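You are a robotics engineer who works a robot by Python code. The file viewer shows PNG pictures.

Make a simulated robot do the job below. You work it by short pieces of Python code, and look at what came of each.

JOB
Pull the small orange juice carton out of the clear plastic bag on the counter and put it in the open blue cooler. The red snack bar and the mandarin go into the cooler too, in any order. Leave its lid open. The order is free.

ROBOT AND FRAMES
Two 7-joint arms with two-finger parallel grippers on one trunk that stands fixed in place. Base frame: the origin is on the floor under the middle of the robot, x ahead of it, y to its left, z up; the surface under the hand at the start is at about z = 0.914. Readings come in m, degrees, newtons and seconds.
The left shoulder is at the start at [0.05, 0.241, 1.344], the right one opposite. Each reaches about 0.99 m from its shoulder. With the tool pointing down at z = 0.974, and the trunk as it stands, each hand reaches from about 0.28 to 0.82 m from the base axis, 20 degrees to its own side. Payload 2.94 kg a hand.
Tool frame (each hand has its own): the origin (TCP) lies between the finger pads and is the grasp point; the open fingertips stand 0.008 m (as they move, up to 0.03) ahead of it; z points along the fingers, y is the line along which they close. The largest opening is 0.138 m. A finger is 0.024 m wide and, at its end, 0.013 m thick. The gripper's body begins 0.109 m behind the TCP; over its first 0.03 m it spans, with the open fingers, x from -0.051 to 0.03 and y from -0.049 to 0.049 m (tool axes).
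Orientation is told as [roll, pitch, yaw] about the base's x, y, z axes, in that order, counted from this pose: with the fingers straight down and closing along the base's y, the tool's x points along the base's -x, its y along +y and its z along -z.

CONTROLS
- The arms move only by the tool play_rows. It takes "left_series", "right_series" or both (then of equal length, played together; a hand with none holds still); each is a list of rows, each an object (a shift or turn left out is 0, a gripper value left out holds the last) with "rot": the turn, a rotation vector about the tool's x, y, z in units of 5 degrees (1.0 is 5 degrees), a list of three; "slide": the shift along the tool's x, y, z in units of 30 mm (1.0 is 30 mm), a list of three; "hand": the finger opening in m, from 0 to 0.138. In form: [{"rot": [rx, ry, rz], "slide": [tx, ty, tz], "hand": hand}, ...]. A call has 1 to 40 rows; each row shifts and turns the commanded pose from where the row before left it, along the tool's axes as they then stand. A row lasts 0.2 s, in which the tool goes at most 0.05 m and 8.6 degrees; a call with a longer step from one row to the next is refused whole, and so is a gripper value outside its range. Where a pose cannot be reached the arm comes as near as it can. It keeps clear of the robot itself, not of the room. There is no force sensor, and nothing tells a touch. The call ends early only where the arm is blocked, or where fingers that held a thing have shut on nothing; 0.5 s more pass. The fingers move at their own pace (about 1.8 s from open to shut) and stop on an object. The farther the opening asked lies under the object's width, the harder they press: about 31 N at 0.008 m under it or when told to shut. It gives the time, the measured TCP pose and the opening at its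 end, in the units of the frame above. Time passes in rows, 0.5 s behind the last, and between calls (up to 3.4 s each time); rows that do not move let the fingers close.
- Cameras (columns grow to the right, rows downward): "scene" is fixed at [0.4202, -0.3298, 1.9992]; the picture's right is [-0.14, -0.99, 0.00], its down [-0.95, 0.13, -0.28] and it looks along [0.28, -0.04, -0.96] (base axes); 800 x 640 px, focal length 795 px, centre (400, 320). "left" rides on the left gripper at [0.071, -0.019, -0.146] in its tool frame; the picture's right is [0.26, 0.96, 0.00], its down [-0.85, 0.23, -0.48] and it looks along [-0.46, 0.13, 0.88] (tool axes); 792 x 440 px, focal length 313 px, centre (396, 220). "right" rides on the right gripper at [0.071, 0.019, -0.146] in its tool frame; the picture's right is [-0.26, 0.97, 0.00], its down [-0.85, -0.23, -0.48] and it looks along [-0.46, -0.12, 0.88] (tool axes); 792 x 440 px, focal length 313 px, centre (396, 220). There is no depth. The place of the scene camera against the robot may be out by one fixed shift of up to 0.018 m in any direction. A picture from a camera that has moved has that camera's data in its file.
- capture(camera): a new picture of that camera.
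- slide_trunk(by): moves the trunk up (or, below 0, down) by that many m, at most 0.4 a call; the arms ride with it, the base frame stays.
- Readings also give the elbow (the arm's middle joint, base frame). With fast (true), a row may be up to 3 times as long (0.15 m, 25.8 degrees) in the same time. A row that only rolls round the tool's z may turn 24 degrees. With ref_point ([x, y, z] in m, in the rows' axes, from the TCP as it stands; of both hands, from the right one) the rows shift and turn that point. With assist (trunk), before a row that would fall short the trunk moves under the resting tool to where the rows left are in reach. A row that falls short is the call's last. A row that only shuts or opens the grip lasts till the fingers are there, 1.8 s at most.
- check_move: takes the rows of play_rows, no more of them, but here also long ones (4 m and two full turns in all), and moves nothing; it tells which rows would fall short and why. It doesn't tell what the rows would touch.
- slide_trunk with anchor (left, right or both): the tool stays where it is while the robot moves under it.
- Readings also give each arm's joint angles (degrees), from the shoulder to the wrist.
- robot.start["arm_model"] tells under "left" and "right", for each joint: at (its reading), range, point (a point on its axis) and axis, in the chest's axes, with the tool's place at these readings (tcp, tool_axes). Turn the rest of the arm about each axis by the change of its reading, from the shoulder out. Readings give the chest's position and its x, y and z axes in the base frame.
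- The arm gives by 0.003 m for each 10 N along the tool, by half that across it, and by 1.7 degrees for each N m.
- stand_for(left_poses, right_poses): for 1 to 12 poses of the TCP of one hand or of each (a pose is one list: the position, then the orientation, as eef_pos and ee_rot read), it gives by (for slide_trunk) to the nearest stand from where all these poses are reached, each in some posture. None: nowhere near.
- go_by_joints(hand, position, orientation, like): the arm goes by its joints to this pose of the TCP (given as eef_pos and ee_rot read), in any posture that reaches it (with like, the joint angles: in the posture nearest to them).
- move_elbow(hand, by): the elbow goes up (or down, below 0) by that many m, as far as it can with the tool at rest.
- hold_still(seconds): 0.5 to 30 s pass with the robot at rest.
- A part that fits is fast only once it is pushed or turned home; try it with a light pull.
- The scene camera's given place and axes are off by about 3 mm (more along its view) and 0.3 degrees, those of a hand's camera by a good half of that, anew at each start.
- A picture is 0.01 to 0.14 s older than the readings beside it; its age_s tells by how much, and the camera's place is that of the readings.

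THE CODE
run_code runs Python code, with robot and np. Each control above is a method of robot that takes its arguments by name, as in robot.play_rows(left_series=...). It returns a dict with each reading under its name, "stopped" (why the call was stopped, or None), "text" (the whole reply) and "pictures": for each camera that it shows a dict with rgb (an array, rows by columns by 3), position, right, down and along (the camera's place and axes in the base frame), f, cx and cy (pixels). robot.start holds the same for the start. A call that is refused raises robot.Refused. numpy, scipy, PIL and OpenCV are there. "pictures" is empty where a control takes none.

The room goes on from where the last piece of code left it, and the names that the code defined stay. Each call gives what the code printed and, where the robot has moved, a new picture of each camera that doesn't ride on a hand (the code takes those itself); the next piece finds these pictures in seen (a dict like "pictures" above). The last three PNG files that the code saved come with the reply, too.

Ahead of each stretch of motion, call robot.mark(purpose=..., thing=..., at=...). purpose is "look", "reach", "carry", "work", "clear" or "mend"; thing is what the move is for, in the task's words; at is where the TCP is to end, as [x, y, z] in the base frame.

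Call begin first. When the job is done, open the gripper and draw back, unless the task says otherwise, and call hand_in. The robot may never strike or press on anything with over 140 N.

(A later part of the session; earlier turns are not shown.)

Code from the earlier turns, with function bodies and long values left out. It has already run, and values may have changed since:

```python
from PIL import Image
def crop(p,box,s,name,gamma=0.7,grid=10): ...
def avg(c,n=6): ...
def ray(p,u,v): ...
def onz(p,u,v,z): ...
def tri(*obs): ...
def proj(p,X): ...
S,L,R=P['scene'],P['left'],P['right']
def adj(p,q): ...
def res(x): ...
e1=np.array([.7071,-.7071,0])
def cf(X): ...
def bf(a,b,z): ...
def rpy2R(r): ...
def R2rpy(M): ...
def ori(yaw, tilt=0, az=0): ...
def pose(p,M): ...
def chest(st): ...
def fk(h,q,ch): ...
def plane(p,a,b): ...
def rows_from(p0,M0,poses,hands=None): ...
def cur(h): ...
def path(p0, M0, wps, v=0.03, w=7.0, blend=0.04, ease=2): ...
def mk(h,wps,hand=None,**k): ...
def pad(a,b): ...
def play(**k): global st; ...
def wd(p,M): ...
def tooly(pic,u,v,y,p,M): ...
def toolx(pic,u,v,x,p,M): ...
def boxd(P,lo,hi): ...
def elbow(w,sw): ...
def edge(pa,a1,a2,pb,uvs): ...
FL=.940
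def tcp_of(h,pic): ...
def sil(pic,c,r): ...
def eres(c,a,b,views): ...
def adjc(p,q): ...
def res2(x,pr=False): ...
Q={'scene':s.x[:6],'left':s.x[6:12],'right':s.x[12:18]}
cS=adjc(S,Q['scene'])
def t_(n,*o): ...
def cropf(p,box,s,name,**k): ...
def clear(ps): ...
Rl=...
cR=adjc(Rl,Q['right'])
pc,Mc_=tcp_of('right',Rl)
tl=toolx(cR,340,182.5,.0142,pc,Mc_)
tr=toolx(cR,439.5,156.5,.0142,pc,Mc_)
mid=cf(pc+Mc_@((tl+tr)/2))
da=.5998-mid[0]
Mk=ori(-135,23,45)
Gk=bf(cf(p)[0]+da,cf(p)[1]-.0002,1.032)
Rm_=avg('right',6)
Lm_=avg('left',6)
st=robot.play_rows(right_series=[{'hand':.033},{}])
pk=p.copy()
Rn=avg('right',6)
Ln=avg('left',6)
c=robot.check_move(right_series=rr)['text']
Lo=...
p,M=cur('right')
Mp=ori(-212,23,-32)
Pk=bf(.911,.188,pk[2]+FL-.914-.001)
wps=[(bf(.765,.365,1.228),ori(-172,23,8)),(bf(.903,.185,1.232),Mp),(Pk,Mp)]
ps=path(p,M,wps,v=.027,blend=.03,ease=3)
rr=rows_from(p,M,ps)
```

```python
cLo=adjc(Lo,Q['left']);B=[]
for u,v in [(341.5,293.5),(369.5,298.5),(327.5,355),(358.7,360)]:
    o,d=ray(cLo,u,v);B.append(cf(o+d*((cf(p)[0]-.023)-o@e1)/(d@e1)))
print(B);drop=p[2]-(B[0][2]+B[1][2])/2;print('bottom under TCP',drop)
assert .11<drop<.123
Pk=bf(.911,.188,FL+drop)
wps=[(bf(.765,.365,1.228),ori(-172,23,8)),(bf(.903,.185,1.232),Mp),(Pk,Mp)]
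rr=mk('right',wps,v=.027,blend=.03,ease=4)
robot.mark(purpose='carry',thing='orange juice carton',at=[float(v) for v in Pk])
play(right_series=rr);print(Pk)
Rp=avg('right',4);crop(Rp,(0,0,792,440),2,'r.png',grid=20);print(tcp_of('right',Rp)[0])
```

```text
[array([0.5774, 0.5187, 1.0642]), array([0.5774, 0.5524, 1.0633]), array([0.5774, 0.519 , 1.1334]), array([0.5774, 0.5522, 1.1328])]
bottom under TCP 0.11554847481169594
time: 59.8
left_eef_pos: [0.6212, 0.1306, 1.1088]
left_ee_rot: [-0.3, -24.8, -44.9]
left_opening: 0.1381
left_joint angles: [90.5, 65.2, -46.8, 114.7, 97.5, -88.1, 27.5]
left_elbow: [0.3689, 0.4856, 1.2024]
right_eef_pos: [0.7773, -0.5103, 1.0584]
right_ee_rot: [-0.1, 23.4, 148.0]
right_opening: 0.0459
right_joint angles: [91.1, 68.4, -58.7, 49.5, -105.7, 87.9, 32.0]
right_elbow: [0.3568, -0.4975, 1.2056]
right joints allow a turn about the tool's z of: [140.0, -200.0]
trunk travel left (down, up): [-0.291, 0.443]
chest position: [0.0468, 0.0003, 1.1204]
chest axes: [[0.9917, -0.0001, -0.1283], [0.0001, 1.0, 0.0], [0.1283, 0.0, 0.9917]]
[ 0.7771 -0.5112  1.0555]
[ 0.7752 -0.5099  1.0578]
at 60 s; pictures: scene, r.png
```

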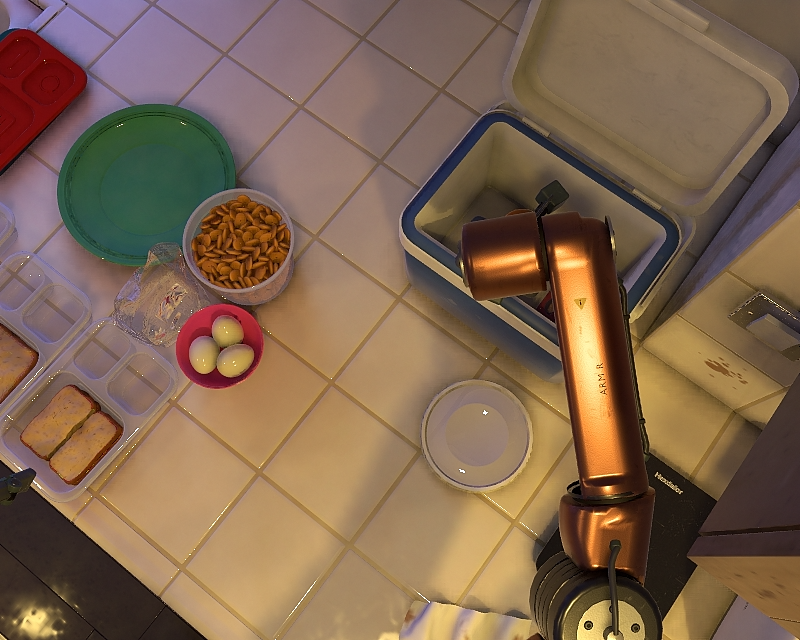

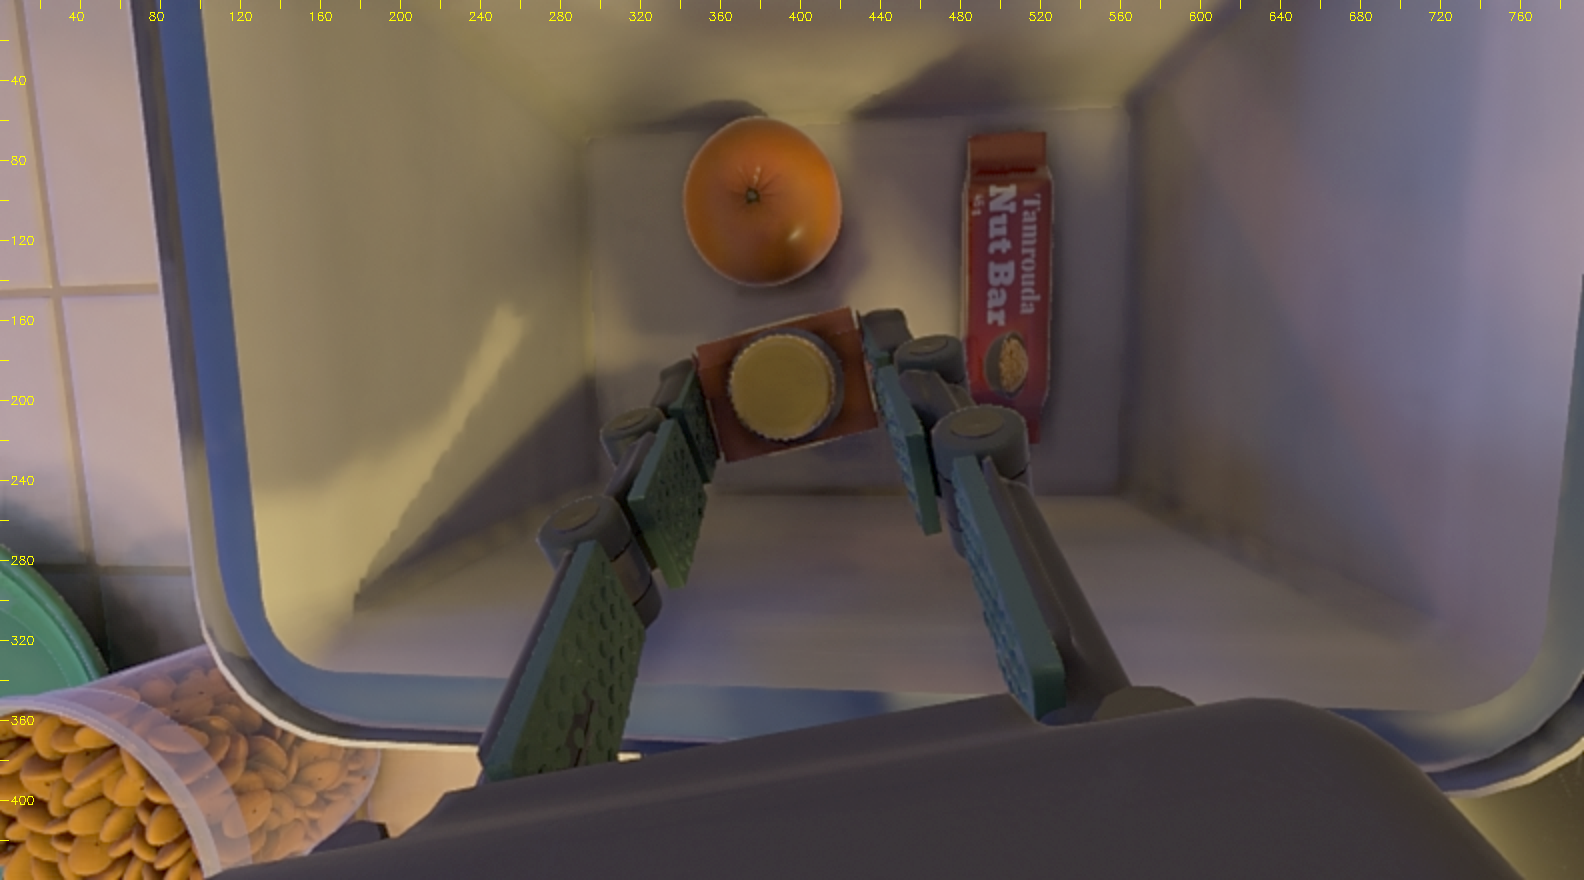

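```python
p,M=cur('right');E=bf(.68,.28,1.17)
wps=[(bf(.895,.195,1.165),Mp),(E,Mp)]
ps=path(p,M,wps,v=.028,blend=.04,ease=3);clear(ps)
hands=[None]*len(ps);k=next(i for i,q in enumerate(ps) if q[0][2]>1.14);hands[k]=.138
rr=[{'hand':.072}]+rows_from(p,M,ps,hands)
c=robot.check_move(right_series=rr)['text'];print(c)
if c.startswith('every'):
    robot.mark(purpose='clear',thing='orange juice carton',at=[float(v) for v in E])
    play(right_series=rr)
    Rq=avg('right',3);crop(Rq,(0,0,792,440),2,'r.png',grid=20)
    Se=avg('scene',4);crop(Se,(380,0,800,400),3,'c.png',grid=20)
    Image.fromarray(np.clip(np.abs(Se['rgb'].astype(int)-S['rgb'].astype(int))*4,0,255).astype(np.uint8)).save('d.png')
```

```text
-20 free to cabinet, wall; -reach [ 0.0911  0.1336 -0.6913]
0 free to cabinet, wall; -reach [ 0.0567  0.1344 -0.6913]
20 free to cabinet, wall; -reach [ 0.0364  0.1344 -0.6913]
every row is in reach
time: 64.4
left_eef_pos: [0.6213, 0.1307, 1.1086]
left_ee_rot: [-0.3, -24.8, -44.9]
left_opening: 0.1381
left_joint angles: [90.5, 65.2, -46.8, 114.7, 97.5, -88.1, 27.5]
left_elbow: [0.3689, 0.4856, 1.2024]
right_eef_pos: [0.68, -0.2822, 1.1697]
right_ee_rot: [-0.1, 22.8, 147.7]
right_opening: 0.1381
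right_joint angles: [108.9, 64.9, -65.8, 75.5, -96.7, 105.0, 64.0]
right_elbow: [0.3624, -0.4538, 1.2805]
right joints allow a turn about the tool's z of: [110.0, -230.0]
trunk travel left (down, up): [-0.291, 0.443]
chest position: [0.047, 0.0004, 1.12]
chest axes: [[0.9917, 0.0, -0.1288], [0.0, 1.0, -0.0001], [0.1288, 0.0, 0.9917]]
at 64 s; pictures: scene, r.png, c.png, d.png
```

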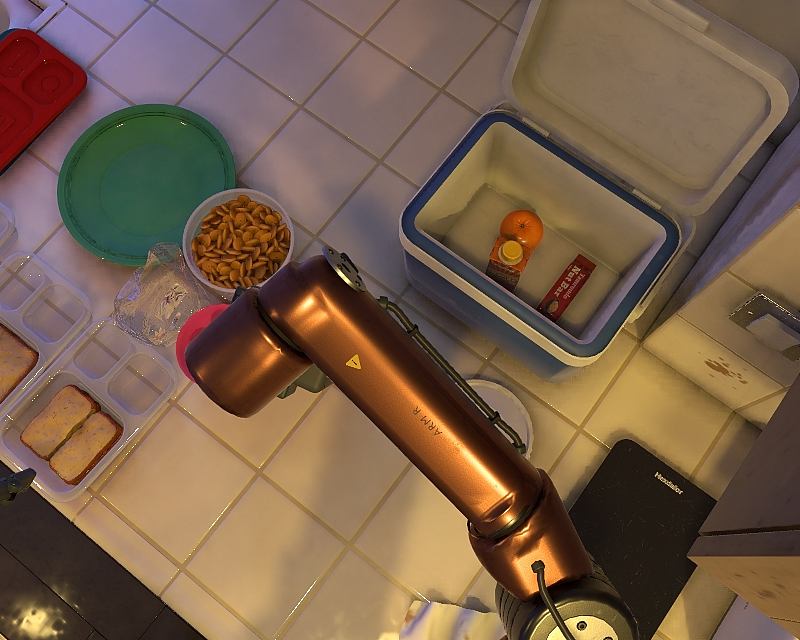

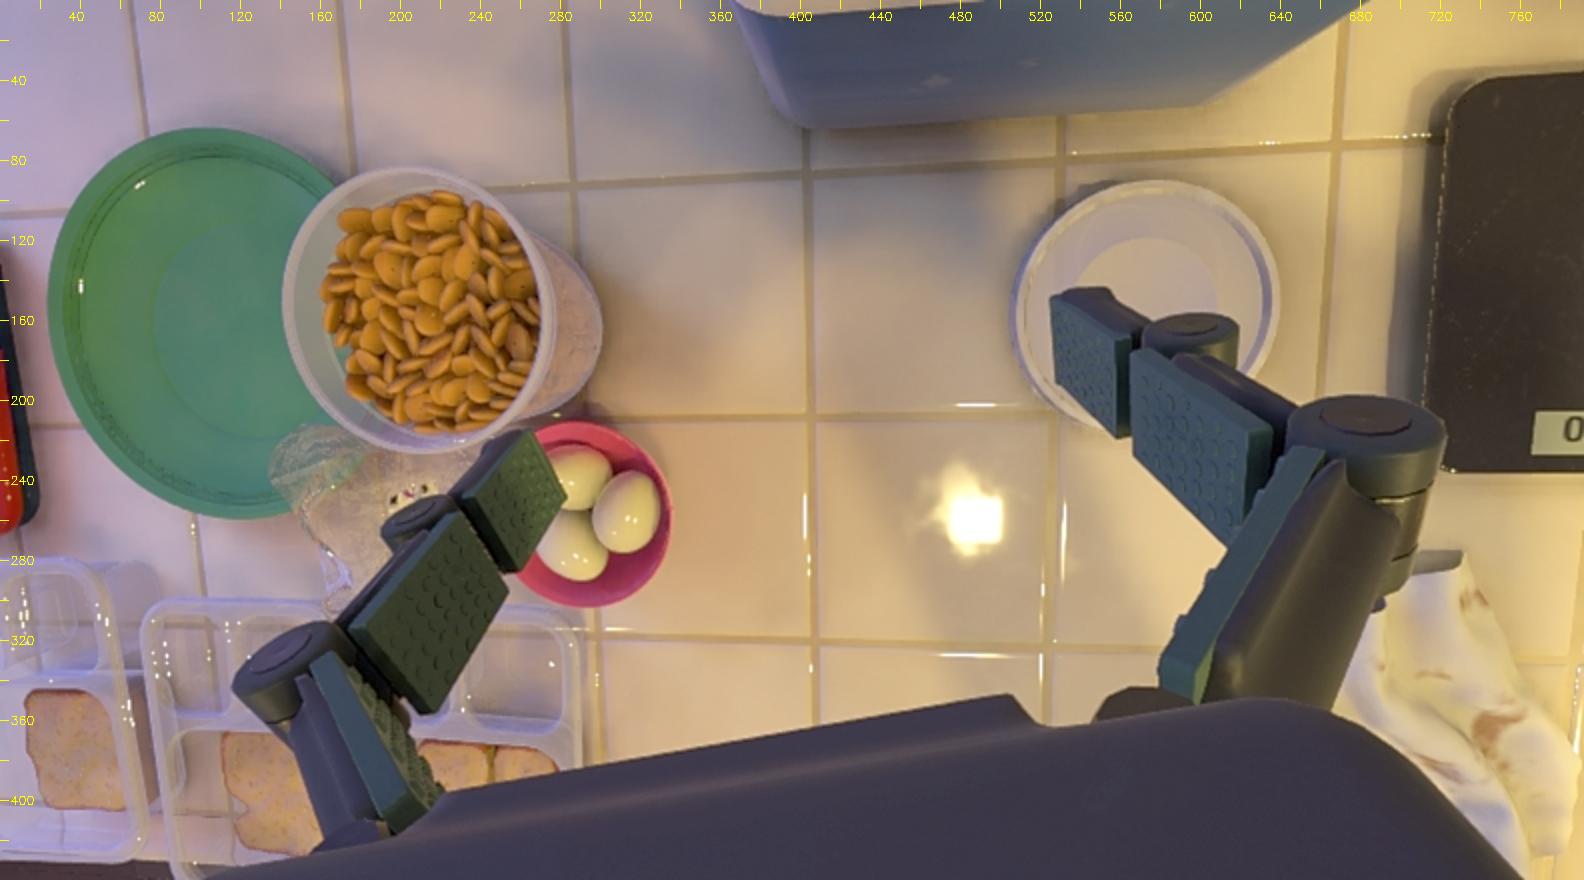

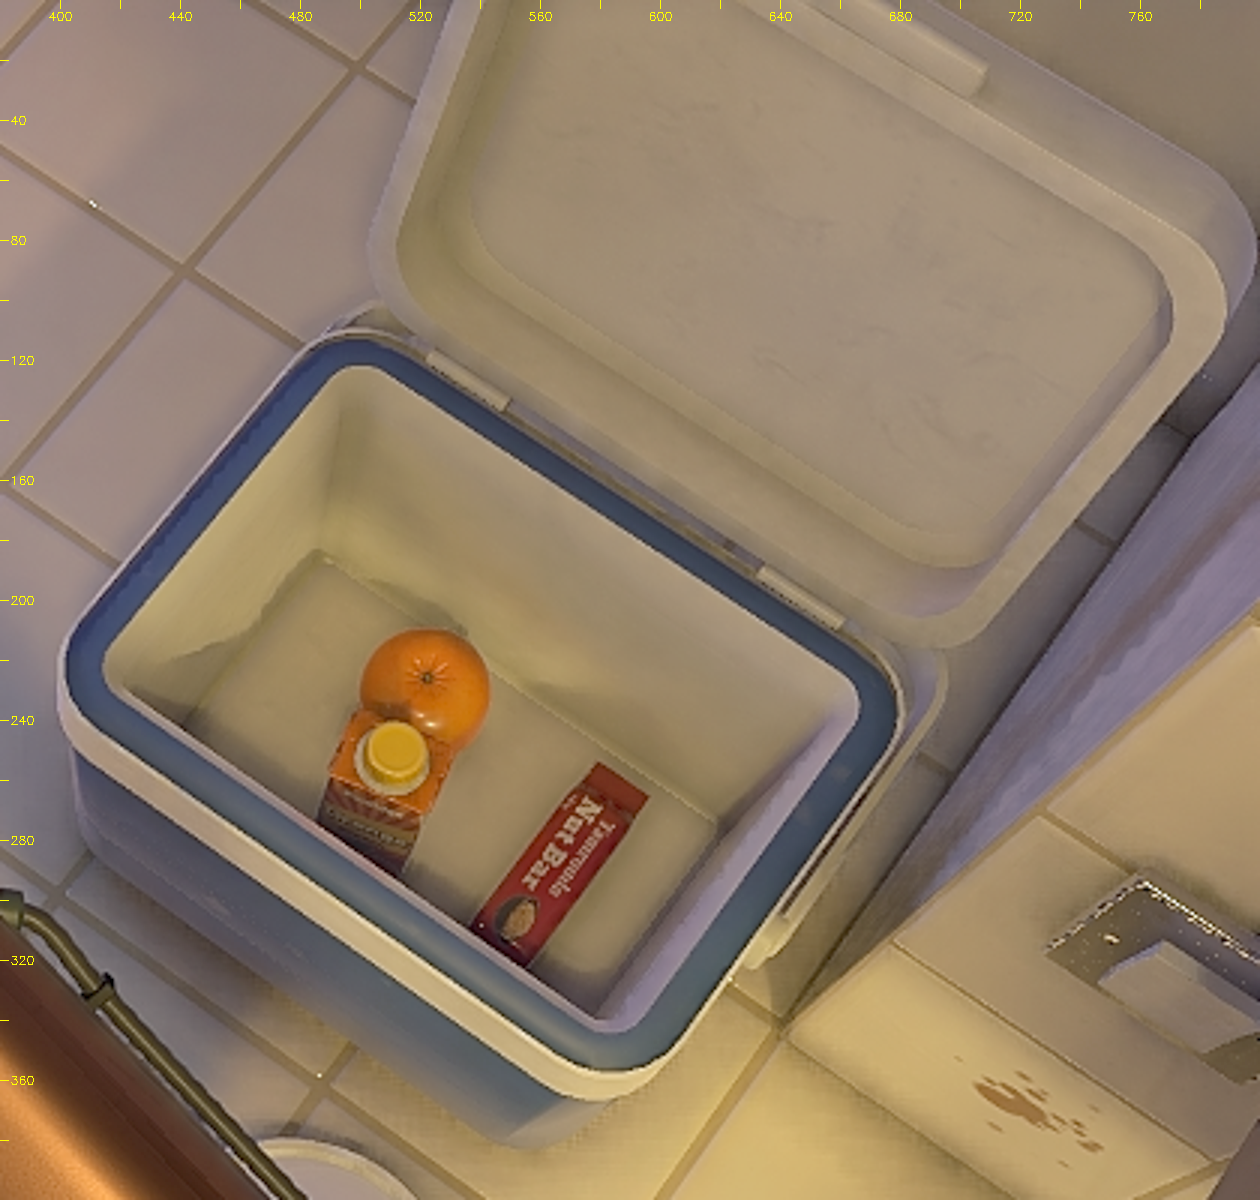

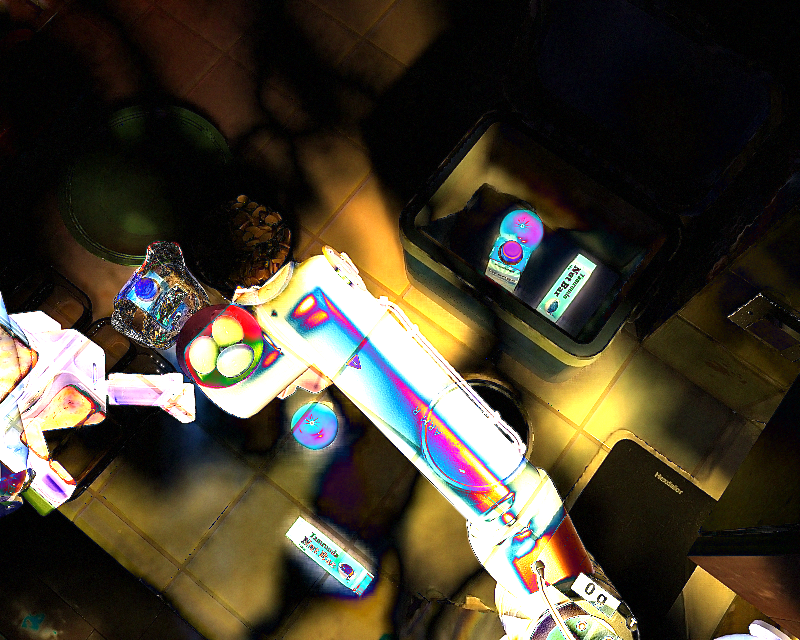

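Request:
hand_in()

```text
Handed in.
```

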